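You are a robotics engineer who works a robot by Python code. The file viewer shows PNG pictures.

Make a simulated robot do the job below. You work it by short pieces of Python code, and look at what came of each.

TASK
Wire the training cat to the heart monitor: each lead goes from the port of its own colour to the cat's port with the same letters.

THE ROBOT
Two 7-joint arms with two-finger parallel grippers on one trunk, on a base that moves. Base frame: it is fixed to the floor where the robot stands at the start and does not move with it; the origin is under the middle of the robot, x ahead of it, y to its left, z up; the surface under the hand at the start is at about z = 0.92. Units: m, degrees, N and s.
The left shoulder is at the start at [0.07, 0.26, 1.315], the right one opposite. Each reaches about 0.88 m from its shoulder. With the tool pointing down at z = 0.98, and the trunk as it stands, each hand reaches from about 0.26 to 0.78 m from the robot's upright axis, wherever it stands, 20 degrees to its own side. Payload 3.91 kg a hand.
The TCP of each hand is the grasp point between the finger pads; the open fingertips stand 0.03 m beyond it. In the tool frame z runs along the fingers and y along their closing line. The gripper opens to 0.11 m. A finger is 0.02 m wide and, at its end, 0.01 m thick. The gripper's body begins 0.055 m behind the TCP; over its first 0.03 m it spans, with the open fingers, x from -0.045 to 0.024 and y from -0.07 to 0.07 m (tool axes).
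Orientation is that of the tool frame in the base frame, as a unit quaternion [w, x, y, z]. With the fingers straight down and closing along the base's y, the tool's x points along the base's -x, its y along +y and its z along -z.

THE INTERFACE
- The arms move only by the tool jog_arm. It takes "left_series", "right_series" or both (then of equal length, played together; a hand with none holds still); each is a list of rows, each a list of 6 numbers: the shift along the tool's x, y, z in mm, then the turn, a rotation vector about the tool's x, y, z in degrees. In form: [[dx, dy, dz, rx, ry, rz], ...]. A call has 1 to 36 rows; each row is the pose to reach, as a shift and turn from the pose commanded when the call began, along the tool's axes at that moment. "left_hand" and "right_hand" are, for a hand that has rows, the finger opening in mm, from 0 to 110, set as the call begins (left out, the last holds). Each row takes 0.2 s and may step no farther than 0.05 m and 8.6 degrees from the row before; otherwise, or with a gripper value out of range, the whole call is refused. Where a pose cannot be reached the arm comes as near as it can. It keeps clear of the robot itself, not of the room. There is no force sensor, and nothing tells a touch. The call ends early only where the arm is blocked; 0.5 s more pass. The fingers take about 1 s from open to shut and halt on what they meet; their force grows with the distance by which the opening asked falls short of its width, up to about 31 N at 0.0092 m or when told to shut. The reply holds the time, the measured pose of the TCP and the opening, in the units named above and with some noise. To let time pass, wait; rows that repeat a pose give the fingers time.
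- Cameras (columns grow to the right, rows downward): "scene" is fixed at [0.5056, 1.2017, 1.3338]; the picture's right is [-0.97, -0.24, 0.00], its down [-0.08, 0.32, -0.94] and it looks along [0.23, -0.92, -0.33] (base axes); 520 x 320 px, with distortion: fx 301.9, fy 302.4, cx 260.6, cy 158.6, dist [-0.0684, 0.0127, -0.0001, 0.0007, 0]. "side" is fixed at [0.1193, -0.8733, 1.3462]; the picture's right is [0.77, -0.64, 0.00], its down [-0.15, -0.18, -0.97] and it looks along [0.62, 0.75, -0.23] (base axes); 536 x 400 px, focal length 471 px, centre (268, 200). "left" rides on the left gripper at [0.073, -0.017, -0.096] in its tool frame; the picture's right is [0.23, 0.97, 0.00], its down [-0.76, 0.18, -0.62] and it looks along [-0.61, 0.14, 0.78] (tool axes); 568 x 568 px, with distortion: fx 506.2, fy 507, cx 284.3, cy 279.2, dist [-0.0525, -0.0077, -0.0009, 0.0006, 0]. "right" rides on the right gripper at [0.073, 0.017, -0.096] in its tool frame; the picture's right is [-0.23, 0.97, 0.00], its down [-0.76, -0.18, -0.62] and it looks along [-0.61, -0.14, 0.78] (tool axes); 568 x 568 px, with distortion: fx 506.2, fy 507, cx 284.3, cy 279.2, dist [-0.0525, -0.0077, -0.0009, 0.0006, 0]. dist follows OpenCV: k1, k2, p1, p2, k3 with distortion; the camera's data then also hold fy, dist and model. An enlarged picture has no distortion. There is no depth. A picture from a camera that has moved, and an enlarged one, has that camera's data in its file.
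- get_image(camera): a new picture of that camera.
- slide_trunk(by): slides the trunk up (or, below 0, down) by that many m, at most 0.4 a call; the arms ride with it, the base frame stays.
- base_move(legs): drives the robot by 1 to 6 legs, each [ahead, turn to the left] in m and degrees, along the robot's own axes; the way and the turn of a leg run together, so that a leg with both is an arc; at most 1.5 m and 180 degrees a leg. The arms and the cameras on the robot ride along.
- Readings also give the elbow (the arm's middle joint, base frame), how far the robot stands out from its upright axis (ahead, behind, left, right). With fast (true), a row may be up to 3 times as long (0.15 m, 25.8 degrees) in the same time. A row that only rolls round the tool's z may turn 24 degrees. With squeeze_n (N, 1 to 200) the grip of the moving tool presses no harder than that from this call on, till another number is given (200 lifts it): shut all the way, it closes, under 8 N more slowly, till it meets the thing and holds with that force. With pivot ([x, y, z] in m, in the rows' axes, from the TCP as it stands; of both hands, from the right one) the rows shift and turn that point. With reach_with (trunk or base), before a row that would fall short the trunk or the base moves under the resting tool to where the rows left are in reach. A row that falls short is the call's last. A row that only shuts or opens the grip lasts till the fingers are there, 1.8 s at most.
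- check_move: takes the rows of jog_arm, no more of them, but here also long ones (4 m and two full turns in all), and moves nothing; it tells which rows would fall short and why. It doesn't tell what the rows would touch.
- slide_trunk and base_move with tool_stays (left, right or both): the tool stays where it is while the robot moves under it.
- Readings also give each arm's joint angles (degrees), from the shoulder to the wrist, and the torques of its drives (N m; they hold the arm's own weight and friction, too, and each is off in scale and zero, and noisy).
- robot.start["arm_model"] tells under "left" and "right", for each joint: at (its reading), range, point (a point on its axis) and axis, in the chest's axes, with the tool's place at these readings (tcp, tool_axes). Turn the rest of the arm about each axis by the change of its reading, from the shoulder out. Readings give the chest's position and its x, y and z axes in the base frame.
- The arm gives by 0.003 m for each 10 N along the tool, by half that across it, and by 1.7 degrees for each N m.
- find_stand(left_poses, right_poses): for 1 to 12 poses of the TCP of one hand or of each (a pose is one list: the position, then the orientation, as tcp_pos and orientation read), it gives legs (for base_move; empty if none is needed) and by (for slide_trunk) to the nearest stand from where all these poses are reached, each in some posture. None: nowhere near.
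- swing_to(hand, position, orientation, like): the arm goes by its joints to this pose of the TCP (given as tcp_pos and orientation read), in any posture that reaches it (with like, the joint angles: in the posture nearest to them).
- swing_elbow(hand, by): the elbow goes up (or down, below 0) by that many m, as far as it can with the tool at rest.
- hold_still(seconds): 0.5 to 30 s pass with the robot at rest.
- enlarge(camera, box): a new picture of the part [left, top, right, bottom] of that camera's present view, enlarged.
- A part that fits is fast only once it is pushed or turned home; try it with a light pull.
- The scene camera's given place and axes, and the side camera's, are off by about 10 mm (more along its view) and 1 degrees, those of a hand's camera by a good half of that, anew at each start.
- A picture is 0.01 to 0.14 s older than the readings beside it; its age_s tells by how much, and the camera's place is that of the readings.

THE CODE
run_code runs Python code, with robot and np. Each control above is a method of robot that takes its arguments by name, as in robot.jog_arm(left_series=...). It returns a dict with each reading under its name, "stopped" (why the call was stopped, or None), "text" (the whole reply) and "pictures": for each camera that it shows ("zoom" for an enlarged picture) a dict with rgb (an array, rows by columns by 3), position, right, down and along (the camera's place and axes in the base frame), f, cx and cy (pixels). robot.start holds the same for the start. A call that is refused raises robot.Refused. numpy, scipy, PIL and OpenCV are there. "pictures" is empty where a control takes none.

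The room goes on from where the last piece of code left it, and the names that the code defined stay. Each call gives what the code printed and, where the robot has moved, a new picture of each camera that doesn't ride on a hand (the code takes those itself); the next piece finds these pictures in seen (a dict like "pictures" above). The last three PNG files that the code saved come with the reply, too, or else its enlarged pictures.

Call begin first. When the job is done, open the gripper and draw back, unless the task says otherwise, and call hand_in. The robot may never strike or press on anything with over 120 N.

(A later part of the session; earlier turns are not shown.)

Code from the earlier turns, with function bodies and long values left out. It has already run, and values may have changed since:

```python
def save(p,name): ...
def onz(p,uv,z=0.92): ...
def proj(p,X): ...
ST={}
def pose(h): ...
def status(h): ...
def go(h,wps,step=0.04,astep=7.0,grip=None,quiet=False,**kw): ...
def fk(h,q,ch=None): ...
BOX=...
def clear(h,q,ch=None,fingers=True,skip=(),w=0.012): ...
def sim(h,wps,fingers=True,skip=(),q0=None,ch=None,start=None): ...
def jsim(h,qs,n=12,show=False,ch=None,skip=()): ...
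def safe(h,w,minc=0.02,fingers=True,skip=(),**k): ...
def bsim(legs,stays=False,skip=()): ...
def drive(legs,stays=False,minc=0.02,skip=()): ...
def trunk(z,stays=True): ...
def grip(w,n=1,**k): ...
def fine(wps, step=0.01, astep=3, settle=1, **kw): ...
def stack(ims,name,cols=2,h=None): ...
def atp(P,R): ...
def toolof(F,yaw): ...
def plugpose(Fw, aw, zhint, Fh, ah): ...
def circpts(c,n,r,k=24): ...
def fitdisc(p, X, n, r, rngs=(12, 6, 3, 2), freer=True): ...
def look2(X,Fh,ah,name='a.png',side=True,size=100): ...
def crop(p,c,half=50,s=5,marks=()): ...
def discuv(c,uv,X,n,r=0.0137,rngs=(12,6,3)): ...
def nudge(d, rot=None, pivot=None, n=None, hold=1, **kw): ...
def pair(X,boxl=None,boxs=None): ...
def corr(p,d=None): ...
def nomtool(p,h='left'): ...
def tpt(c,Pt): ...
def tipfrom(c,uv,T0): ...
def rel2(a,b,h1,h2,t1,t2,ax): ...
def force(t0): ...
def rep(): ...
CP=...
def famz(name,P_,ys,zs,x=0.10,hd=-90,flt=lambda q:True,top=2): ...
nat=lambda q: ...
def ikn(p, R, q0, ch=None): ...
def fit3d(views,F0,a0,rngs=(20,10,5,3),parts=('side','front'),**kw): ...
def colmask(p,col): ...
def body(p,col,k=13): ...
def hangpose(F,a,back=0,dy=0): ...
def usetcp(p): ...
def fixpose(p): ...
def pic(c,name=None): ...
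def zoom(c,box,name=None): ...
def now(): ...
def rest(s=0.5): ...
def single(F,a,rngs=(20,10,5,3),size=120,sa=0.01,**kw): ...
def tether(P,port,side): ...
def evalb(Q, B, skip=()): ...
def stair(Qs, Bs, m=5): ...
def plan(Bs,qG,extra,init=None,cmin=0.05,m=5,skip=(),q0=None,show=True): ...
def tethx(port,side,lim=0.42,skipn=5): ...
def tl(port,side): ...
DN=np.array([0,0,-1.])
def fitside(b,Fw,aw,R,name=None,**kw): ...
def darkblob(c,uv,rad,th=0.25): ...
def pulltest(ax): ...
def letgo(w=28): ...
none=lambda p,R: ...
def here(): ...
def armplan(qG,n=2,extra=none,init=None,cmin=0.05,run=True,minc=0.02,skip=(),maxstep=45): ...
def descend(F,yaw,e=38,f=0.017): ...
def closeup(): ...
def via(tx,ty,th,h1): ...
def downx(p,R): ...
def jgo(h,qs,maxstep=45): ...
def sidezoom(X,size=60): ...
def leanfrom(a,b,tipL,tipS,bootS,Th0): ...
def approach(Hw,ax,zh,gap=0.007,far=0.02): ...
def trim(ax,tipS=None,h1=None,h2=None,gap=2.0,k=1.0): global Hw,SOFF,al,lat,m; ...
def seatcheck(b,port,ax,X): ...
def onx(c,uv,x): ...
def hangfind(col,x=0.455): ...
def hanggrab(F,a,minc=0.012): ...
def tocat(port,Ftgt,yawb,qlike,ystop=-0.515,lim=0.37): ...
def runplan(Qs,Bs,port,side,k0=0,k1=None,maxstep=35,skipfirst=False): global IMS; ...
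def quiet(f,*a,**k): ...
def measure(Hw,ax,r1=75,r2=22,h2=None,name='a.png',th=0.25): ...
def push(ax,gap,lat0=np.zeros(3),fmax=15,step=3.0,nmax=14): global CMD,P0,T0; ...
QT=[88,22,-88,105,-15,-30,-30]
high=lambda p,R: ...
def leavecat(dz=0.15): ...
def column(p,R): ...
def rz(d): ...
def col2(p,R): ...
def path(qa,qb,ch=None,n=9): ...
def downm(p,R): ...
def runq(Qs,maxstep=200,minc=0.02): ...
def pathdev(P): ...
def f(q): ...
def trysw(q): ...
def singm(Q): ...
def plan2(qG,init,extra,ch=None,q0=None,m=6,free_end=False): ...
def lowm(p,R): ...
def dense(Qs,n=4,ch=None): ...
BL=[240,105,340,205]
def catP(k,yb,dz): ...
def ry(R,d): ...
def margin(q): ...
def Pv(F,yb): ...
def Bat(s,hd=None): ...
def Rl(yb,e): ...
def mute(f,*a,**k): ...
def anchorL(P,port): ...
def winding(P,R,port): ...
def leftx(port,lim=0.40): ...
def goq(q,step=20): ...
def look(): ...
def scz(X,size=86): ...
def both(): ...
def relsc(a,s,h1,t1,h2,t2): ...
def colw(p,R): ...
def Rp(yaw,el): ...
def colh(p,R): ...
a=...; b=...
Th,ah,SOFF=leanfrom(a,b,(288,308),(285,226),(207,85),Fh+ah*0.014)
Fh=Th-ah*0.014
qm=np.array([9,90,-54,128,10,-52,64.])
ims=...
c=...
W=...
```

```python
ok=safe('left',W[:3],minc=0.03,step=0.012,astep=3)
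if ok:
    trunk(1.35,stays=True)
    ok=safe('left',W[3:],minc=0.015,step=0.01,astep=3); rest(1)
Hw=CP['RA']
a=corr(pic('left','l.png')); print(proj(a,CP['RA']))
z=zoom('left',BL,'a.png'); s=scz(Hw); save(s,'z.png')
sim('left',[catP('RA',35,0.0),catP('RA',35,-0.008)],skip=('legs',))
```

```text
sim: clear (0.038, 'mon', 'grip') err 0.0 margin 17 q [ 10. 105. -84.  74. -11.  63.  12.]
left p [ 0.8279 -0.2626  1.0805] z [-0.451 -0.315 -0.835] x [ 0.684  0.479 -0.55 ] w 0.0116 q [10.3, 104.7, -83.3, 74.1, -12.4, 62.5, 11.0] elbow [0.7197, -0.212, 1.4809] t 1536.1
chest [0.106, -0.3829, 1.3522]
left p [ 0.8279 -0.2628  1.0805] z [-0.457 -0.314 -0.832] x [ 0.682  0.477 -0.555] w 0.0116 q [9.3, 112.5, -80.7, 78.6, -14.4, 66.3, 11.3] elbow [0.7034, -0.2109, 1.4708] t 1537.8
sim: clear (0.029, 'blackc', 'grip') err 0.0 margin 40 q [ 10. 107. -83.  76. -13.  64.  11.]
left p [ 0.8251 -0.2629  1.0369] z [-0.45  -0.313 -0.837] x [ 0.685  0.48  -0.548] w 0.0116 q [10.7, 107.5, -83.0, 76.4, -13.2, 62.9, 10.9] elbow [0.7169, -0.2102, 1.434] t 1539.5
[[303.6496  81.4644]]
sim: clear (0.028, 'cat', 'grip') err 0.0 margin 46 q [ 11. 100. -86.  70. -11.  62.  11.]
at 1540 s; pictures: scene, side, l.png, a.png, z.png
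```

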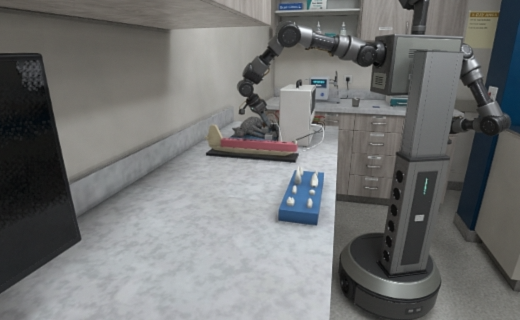

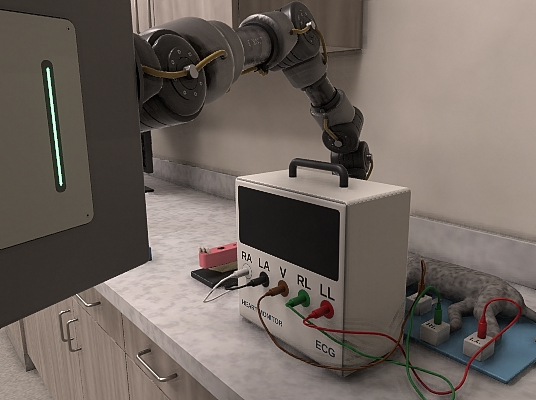

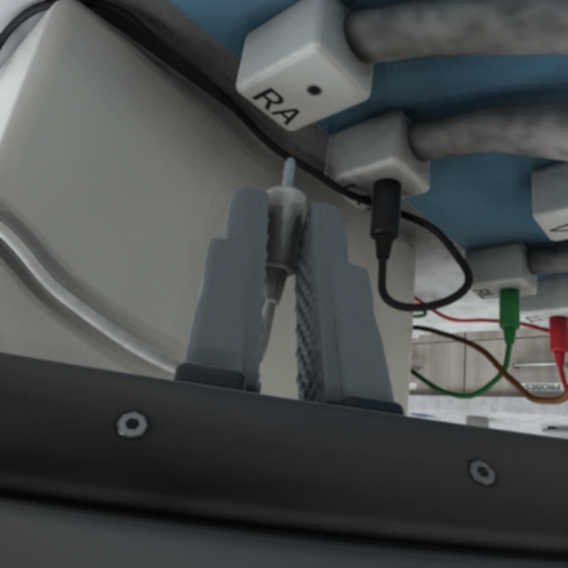

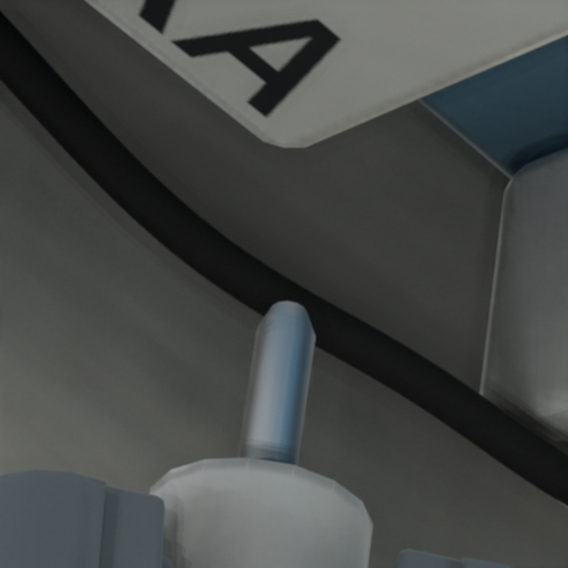

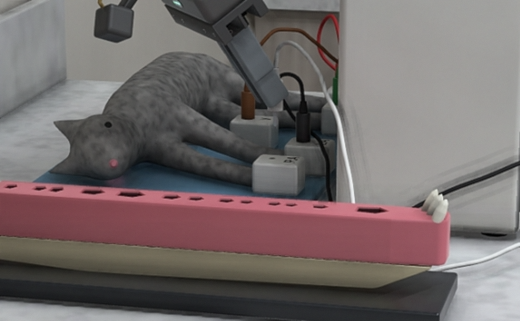

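```python
z=corr(zoom('left',[275,50,355,130])); u=proj(z,onz(a,(315,90.5),0.956))[0]
h=darkblob(z,u,40)[0]; X=onz(z,h,0.956); print(X,CP['RA']); CP['RA']=X; Hw=X
s0=scz(Hw); u0=crop(s0,(266,160),25,16)
fine([catP('RA',35,0.014+0.009)],step=0.006); rest(1); status('left')
a,s=both()
stack([crop(a,(295,255),100,3),crop(s,(266,152),25,12),crop(s0,(266,152),25,12)],'a.png',cols=3)
```

```text
[ 0.8119 -0.2782  0.956 ] [ 0.8118 -0.2726  0.956 ]
fine err mm [ 0.9  0.8 -0. ] deg [-0.17 -0.36  0.35] w 0.0116
left p [ 0.8282 -0.2669  1.0139] z [-0.456 -0.323 -0.829] x [ 0.678  0.478 -0.559] w 0.0116 q [11.4, 104.0, -83.7, 73.5, -12.8, 62.9, 11.3] elbow [0.7212, -0.2123, 1.4101] t 1542.6
at 1543 s; pictures: scene, side, a.png
```

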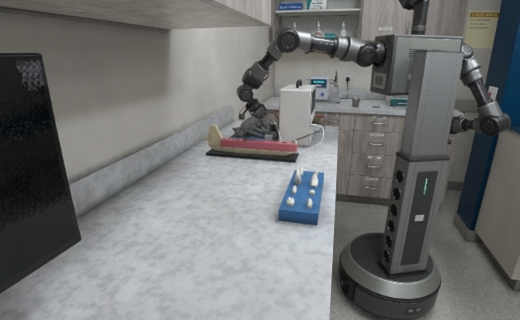

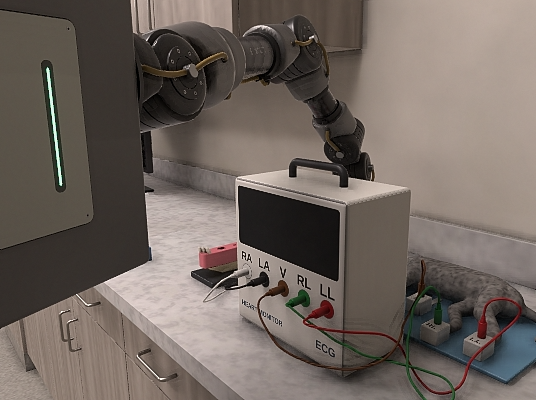

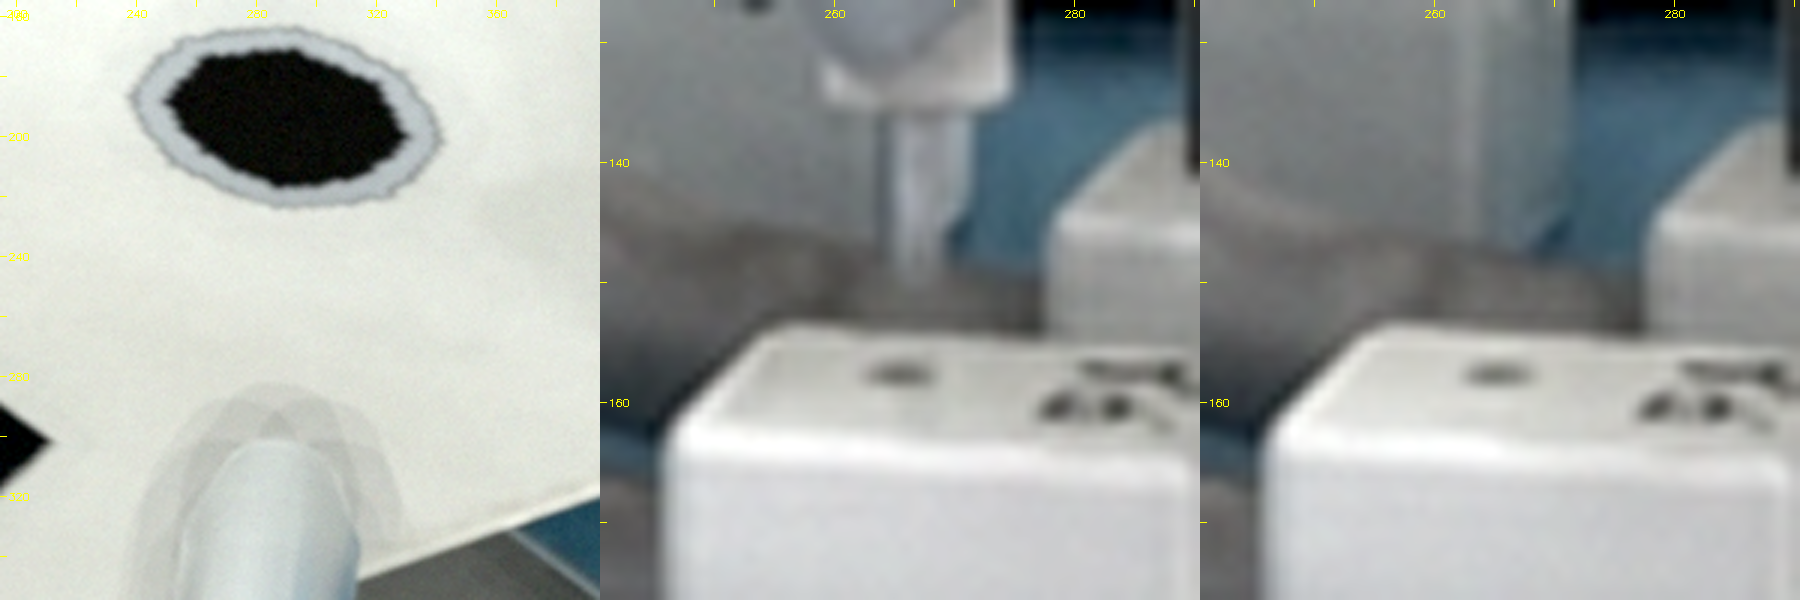

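```python
r_=relsc(a,s,(290,193.7),(288,310),(265.4,157.7),(266.9,150.0))
nudge(r_+np.array([0,0,2.2])); rest(1)
a,s=both()
stack([crop(a,(295,280),100,4),crop(s,(266,150),25,16)],'a.png')
```

```text
hole-tip [ 0.89  1.99 -6.43] res [-0.07  0.27 -0.33  0.53] sd [0.2  0.22 0.19]
nudge [ 0.9  2.  -4.2] read [ 0.8  1.  -3.9] dtorque [-0.1  0.1 -0.   0.2 -0.  -0.   0. ] w 0.0116
at 1545 s; pictures: scene, side, a.png
```

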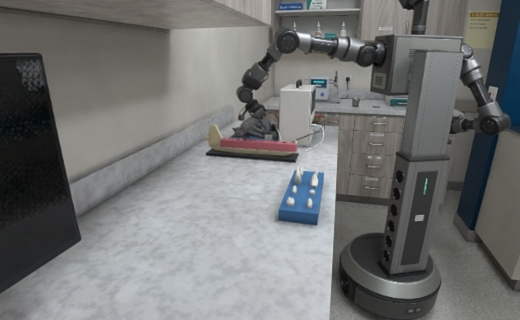

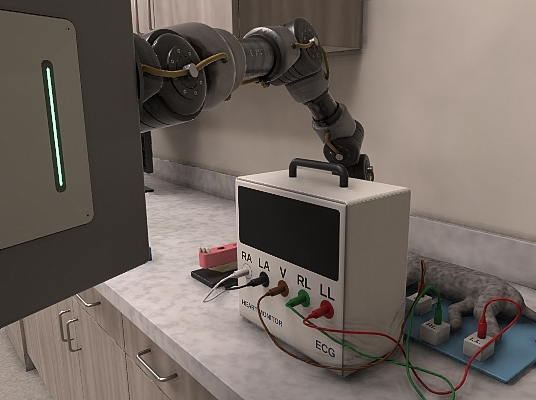

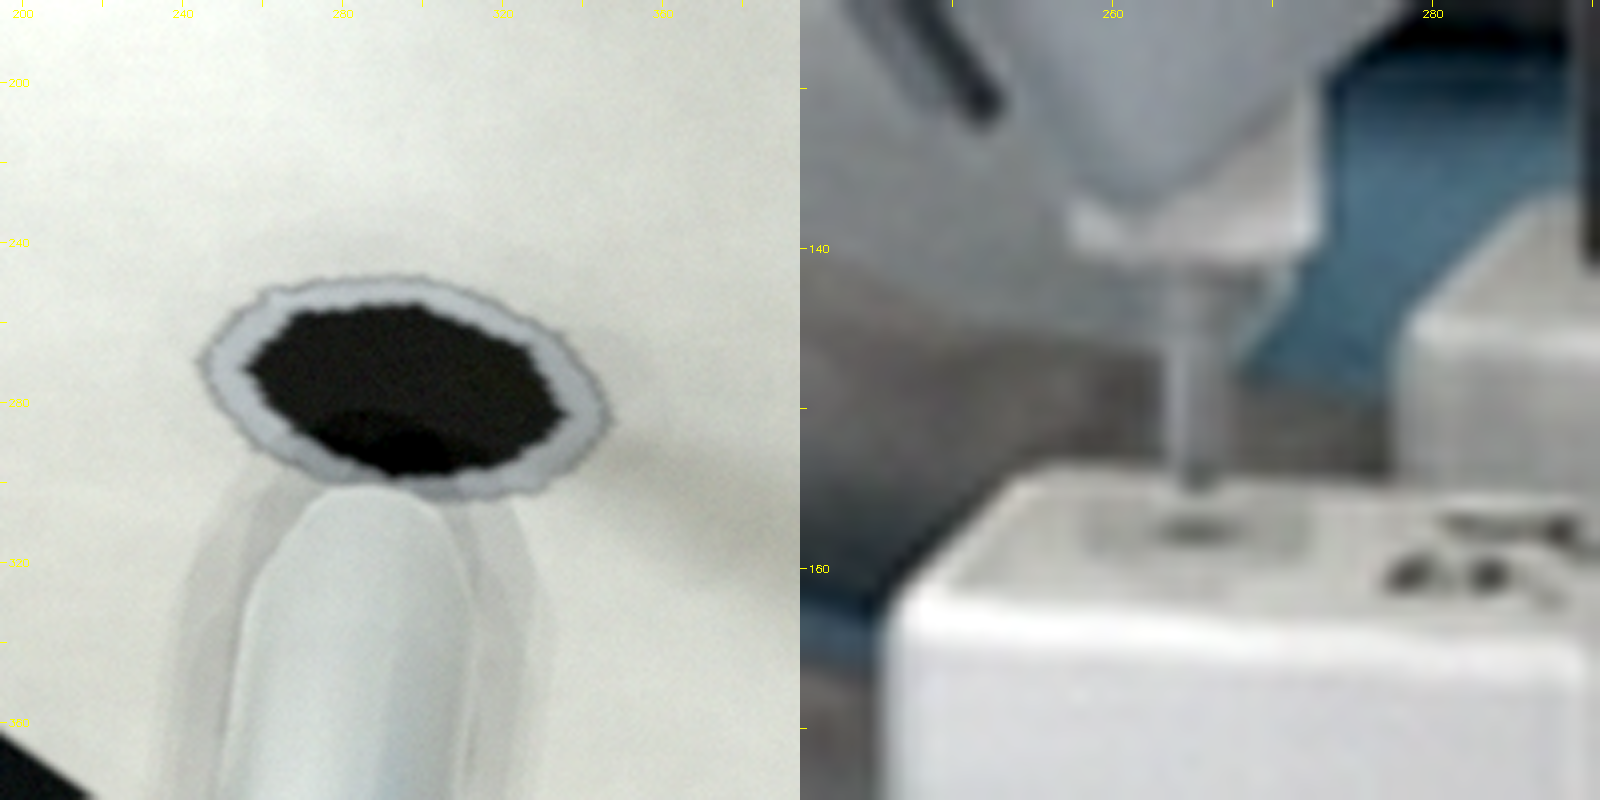

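```python
r_=relsc(a,s,(295.7,276.7),(287,310),(265.4,157.7),(265.2,155.2))
ok=push(DN,-r_[2],np.array([r_[0],r_[1],0])); print(ok)
if ok: print(pulltest(DN))
a=zoom('left',[200,100,400,300]); s=scz(Hw)
stack([a['rgb'],s['rgb']],'a.png'); status('left')
```

```text
hole-tip [-0.04 -0.35 -2.42] res [-0.07  0.3  -0.34  0.59] sd [0.2  0.22 0.19]
-0.4mm/-1N 4.1mm/0N 5.1mm/3N 6.9mm/3N 9.3mm/6N 11.8mm/6N 14.8mm/7N 14.8mm/11N lat [1.7 0.8 0. ] w 0.0116 elbow [0.7232, -0.2132, 1.3948] True
True
back 4.1 moved 0.0 F 4.3
back 6.1 moved -0.0 F 1.3
back 7.6 moved -0.0 F -0.3
back 8.8 moved -0.0 F -0.7
back 10.0 moved -0.0 F -4.4
True
left p [ 0.8305 -0.2659  0.993 ] z [-0.452 -0.32  -0.833] x [ 0.677  0.484 -0.554] w 0.0116 q [11.3, 101.5, -84.3, 71.6, -12.5, 62.0, 11.1] elbow [0.7231, -0.2128, 1.3957] t 1557.8
at 1558 s; pictures: scene, side, a.png
```

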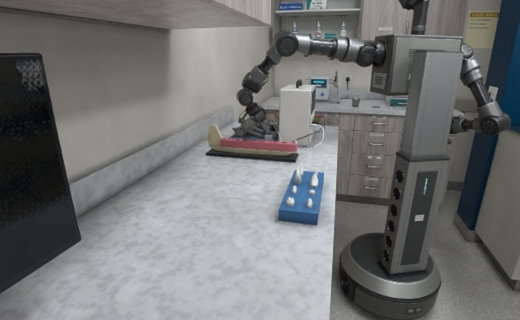

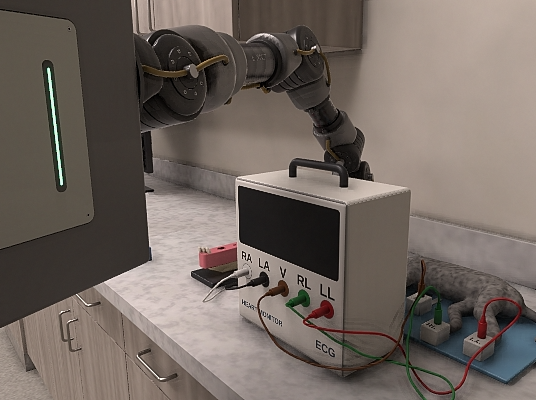

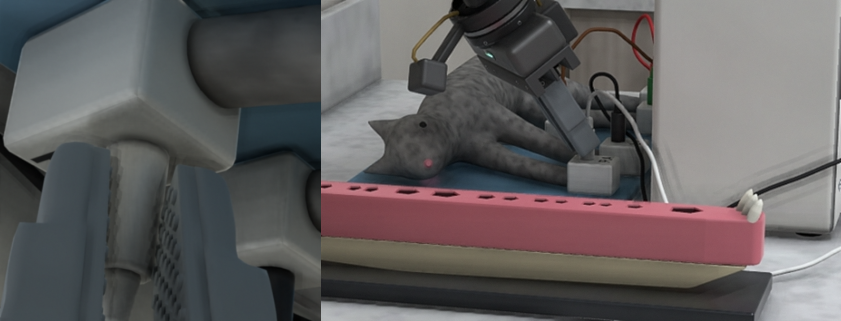

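```python
nudge(np.array([0,0,-2.5])); grip(26,2)
p,R=pose('left')
W=[(p-R[:,2]*0.02+R[:,0]*0.006,R),(p-R[:,2]*0.05+R[:,0]*0.014,R),(p-R[:,2]*0.06+R[:,0]*0.018+np.array([0,0,0.02]),R)]
sim('left',W,skip=('legs',)); go('left',W,step=0.01); rest(1)
a=pic('left','l.png'); s=scz(Hw); save(s,'z.png')
```

```text
nudge [ 0.   0.  -2.5] read [ 0.   0.2 -0.1] dtorque [-0.5 -1.3 -0.9  0.5 -0.2 -0.4  0.1] w 0.0116
sim: clear (0.034, 'blackc', 'grip') err 0.0 margin 41 q [  6. 104. -81.  62. -13.  74.  10.]
left p [ 0.8677 -0.2398  1.0517] z [-0.452 -0.321 -0.832] x [ 0.678  0.482 -0.554] w 0.0262 q [6.2, 103.8, -80.8, 61.6, -13.2, 74.4, 9.2] elbow [0.7234, -0.2189, 1.4111] t 1561.7
at 1563 s; pictures: scene, side, l.png, z.png
```

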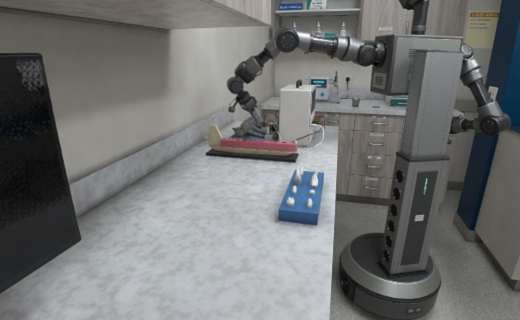

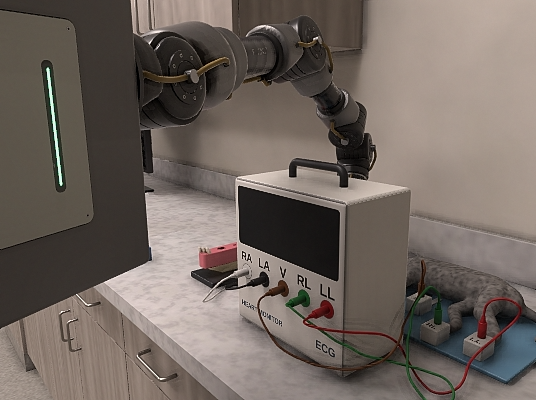

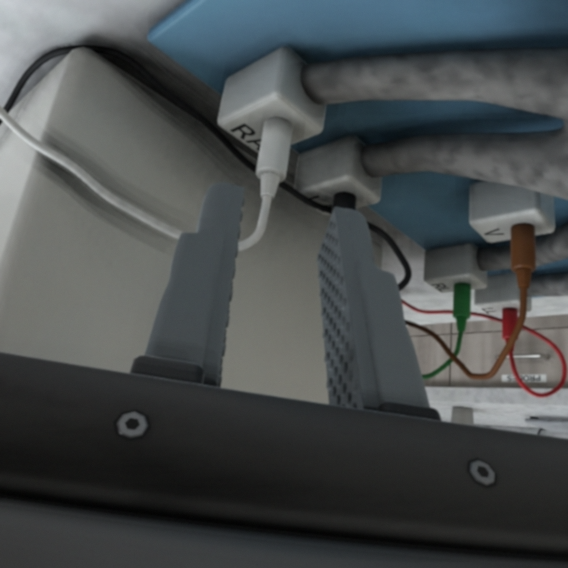

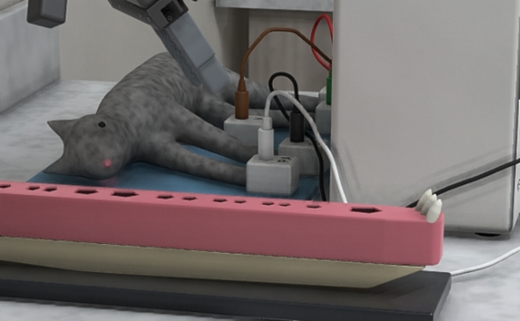

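```python
BOX['whitec']=([0.76,-0.30,0.95],[0.83,-0.2,1.03])
trunk(1.42,stays=False)
pic('left','l.png')
try: leavecat(0.06)
except robot.Refused as ex: print(ex)
status('left')
qa=np.array(ST['left_joint angles'])
if np.abs(qa-np.array(QT)).max()<20:
    print(drive([[-0.38,0]],minc=0.03))
    grip(110,3)
status('left')
```

```text
chest [0.1064, -0.3827, 1.4164]
left p [ 0.8689 -0.2394  1.1182] z [-0.452 -0.321 -0.832] x [ 0.678  0.482 -0.554] w 0.0262 q [6.4, 104.0, -80.8, 61.7, -14.0, 74.5, 8.6] elbow [0.7226, -0.219, 1.4791] t 1564.1
left p [ 0.8631 -0.2397  1.1502] z [-0.379 -0.268 -0.886] x [ 0.72   0.516 -0.464] w 0.0262 q [6.5, 111.4, -79.7, 71.4, -15.5, 66.3, 9.3] elbow [0.7118, -0.2195, 1.527] t 1565.1
left p [ 0.8573 -0.2418  1.1824] z [-0.303 -0.213 -0.929] x [ 0.756  0.539 -0.37 ] w 0.0262 q [6.8, 118.8, -78.7, 80.5, -16.9, 59.0, 10.2] elbow [0.6915, -0.2187, 1.5718] t 1566.7
cost 1.38 clear 0.049 brownc self 0.228
    [  7. 119. -79.  80. -17.  59.  10.] [ 0.86 -0.24  1.18]
    [ 44.  98. -71.  82. -18.  44. -13.] [ 0.88 -0.54  1.17]
    [ 69.  60. -79.  91. -19.  13. -27.] [ 0.63 -0.88  1.2 ]
    [ 88.  22. -88. 105. -15. -30. -30.] [ 0.26 -0.98  1.35]
left p [ 0.2577 -0.9819  1.3549] z [-0.513 -0.831 -0.213] x [ 0.629 -0.533  0.565] w 0.0262 q [87.2, 22.1, -86.1, 105.0, -16.6, -29.9, -30.2] elbow [0.6098, -0.6515, 1.402] t 1573.3
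left p [ 0.2577 -0.9819  1.3549] z [-0.513 -0.831 -0.213] x [ 0.629 -0.533  0.565] w 0.0262 q [87.2, 22.1, -86.1, 105.0, -16.6, -29.9, -30.2] elbow [0.6098, -0.6515, 1.402] t 1573.3
legs [[-0.38, 0.0]]
bsim (np.float64(0.066), 'base-counter') end [ -0.033  -0.027 -68.8  ] err 0 q [ 87.  22. -86. 105. -17. -30. -30.]
base [ -0.032   -0.0246 -69.2   ] [-0.0305, -0.0245, 1.4177]
left p [ 0.1162 -0.6229  1.3562] z [-0.518 -0.829 -0.209] x [ 0.626 -0.534  0.567] w 0.0262 q [87.1, 22.1, -86.1, 105.0, -16.3, -29.8, -30.6] elbow [0.4723, -0.2945, 1.3979] t 1576.2
True
left p [ 0.1166 -0.6252  1.3551] z [-0.515 -0.831 -0.212] x [ 0.627 -0.534  0.567] w 0.1098 q [87.1, 22.1, -86.1, 104.9, -16.4, -29.9, -30.6] elbow [0.4721, -0.2956, 1.4007] t 1577.7
at 1578 s; pictures: scene, side, l.png
```

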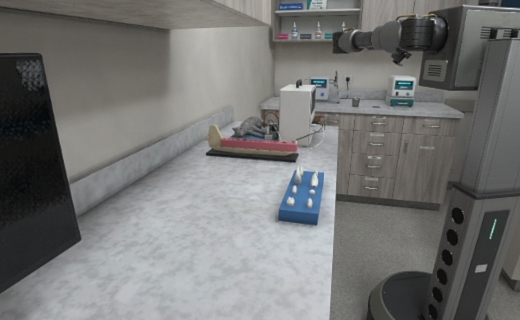

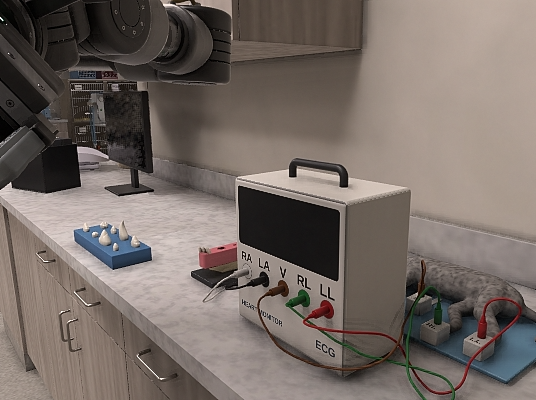

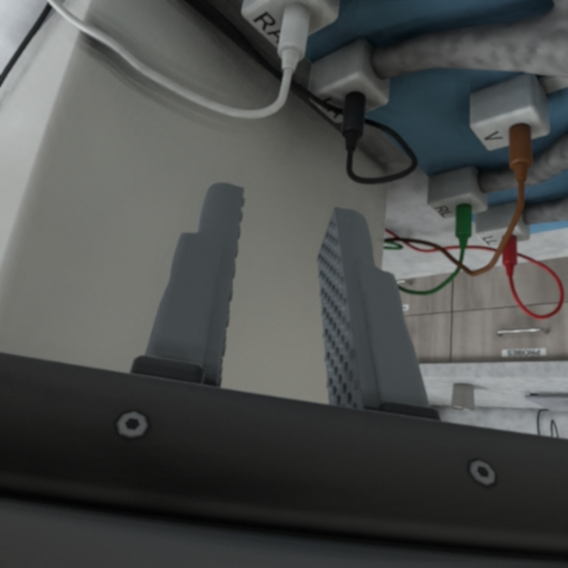

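```python
rest(4)
i1=zoom('side',[215,240,345,337])['rgb']; i2=zoom('side',[400,275,510,365])['rgb']
i3=zoom('scene',[290,105,340,137])['rgb']; i4=zoom('scene',[247,112,290,145])['rgb']
stack([i1,i2,i3,i4],'a.png',cols=2)
s0=robot.start['pictures']
stack([s0['scene']['rgb'],pic('scene')['rgb'],s0['side']['rgb'],pic('side')['rgb']],'b.png',cols=2)
```

```text
at 1582 s; pictures: scene, side, a.png, b.png
```

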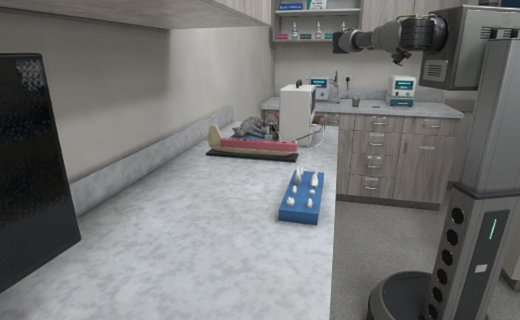

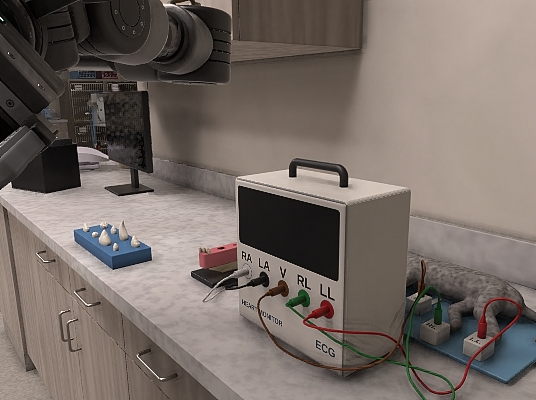

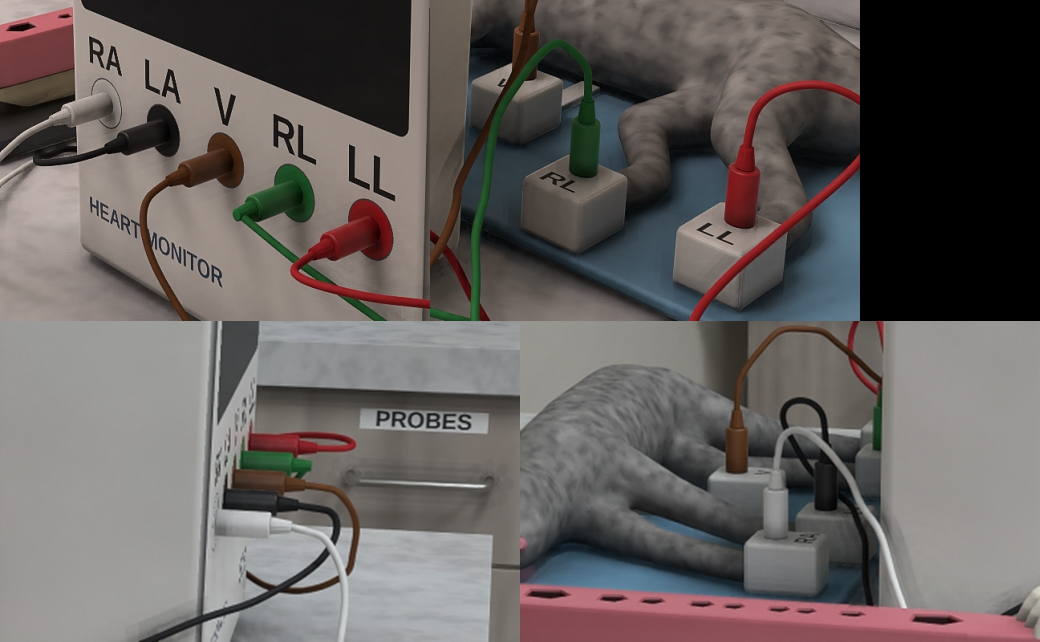

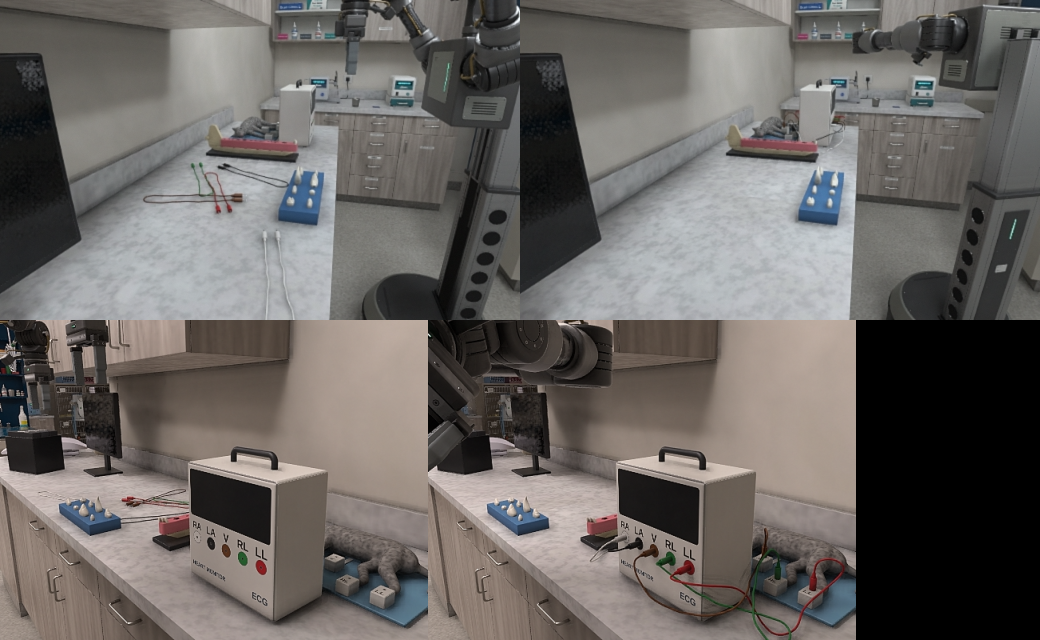

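Request:
hand_in()

```text
Handed in.
```

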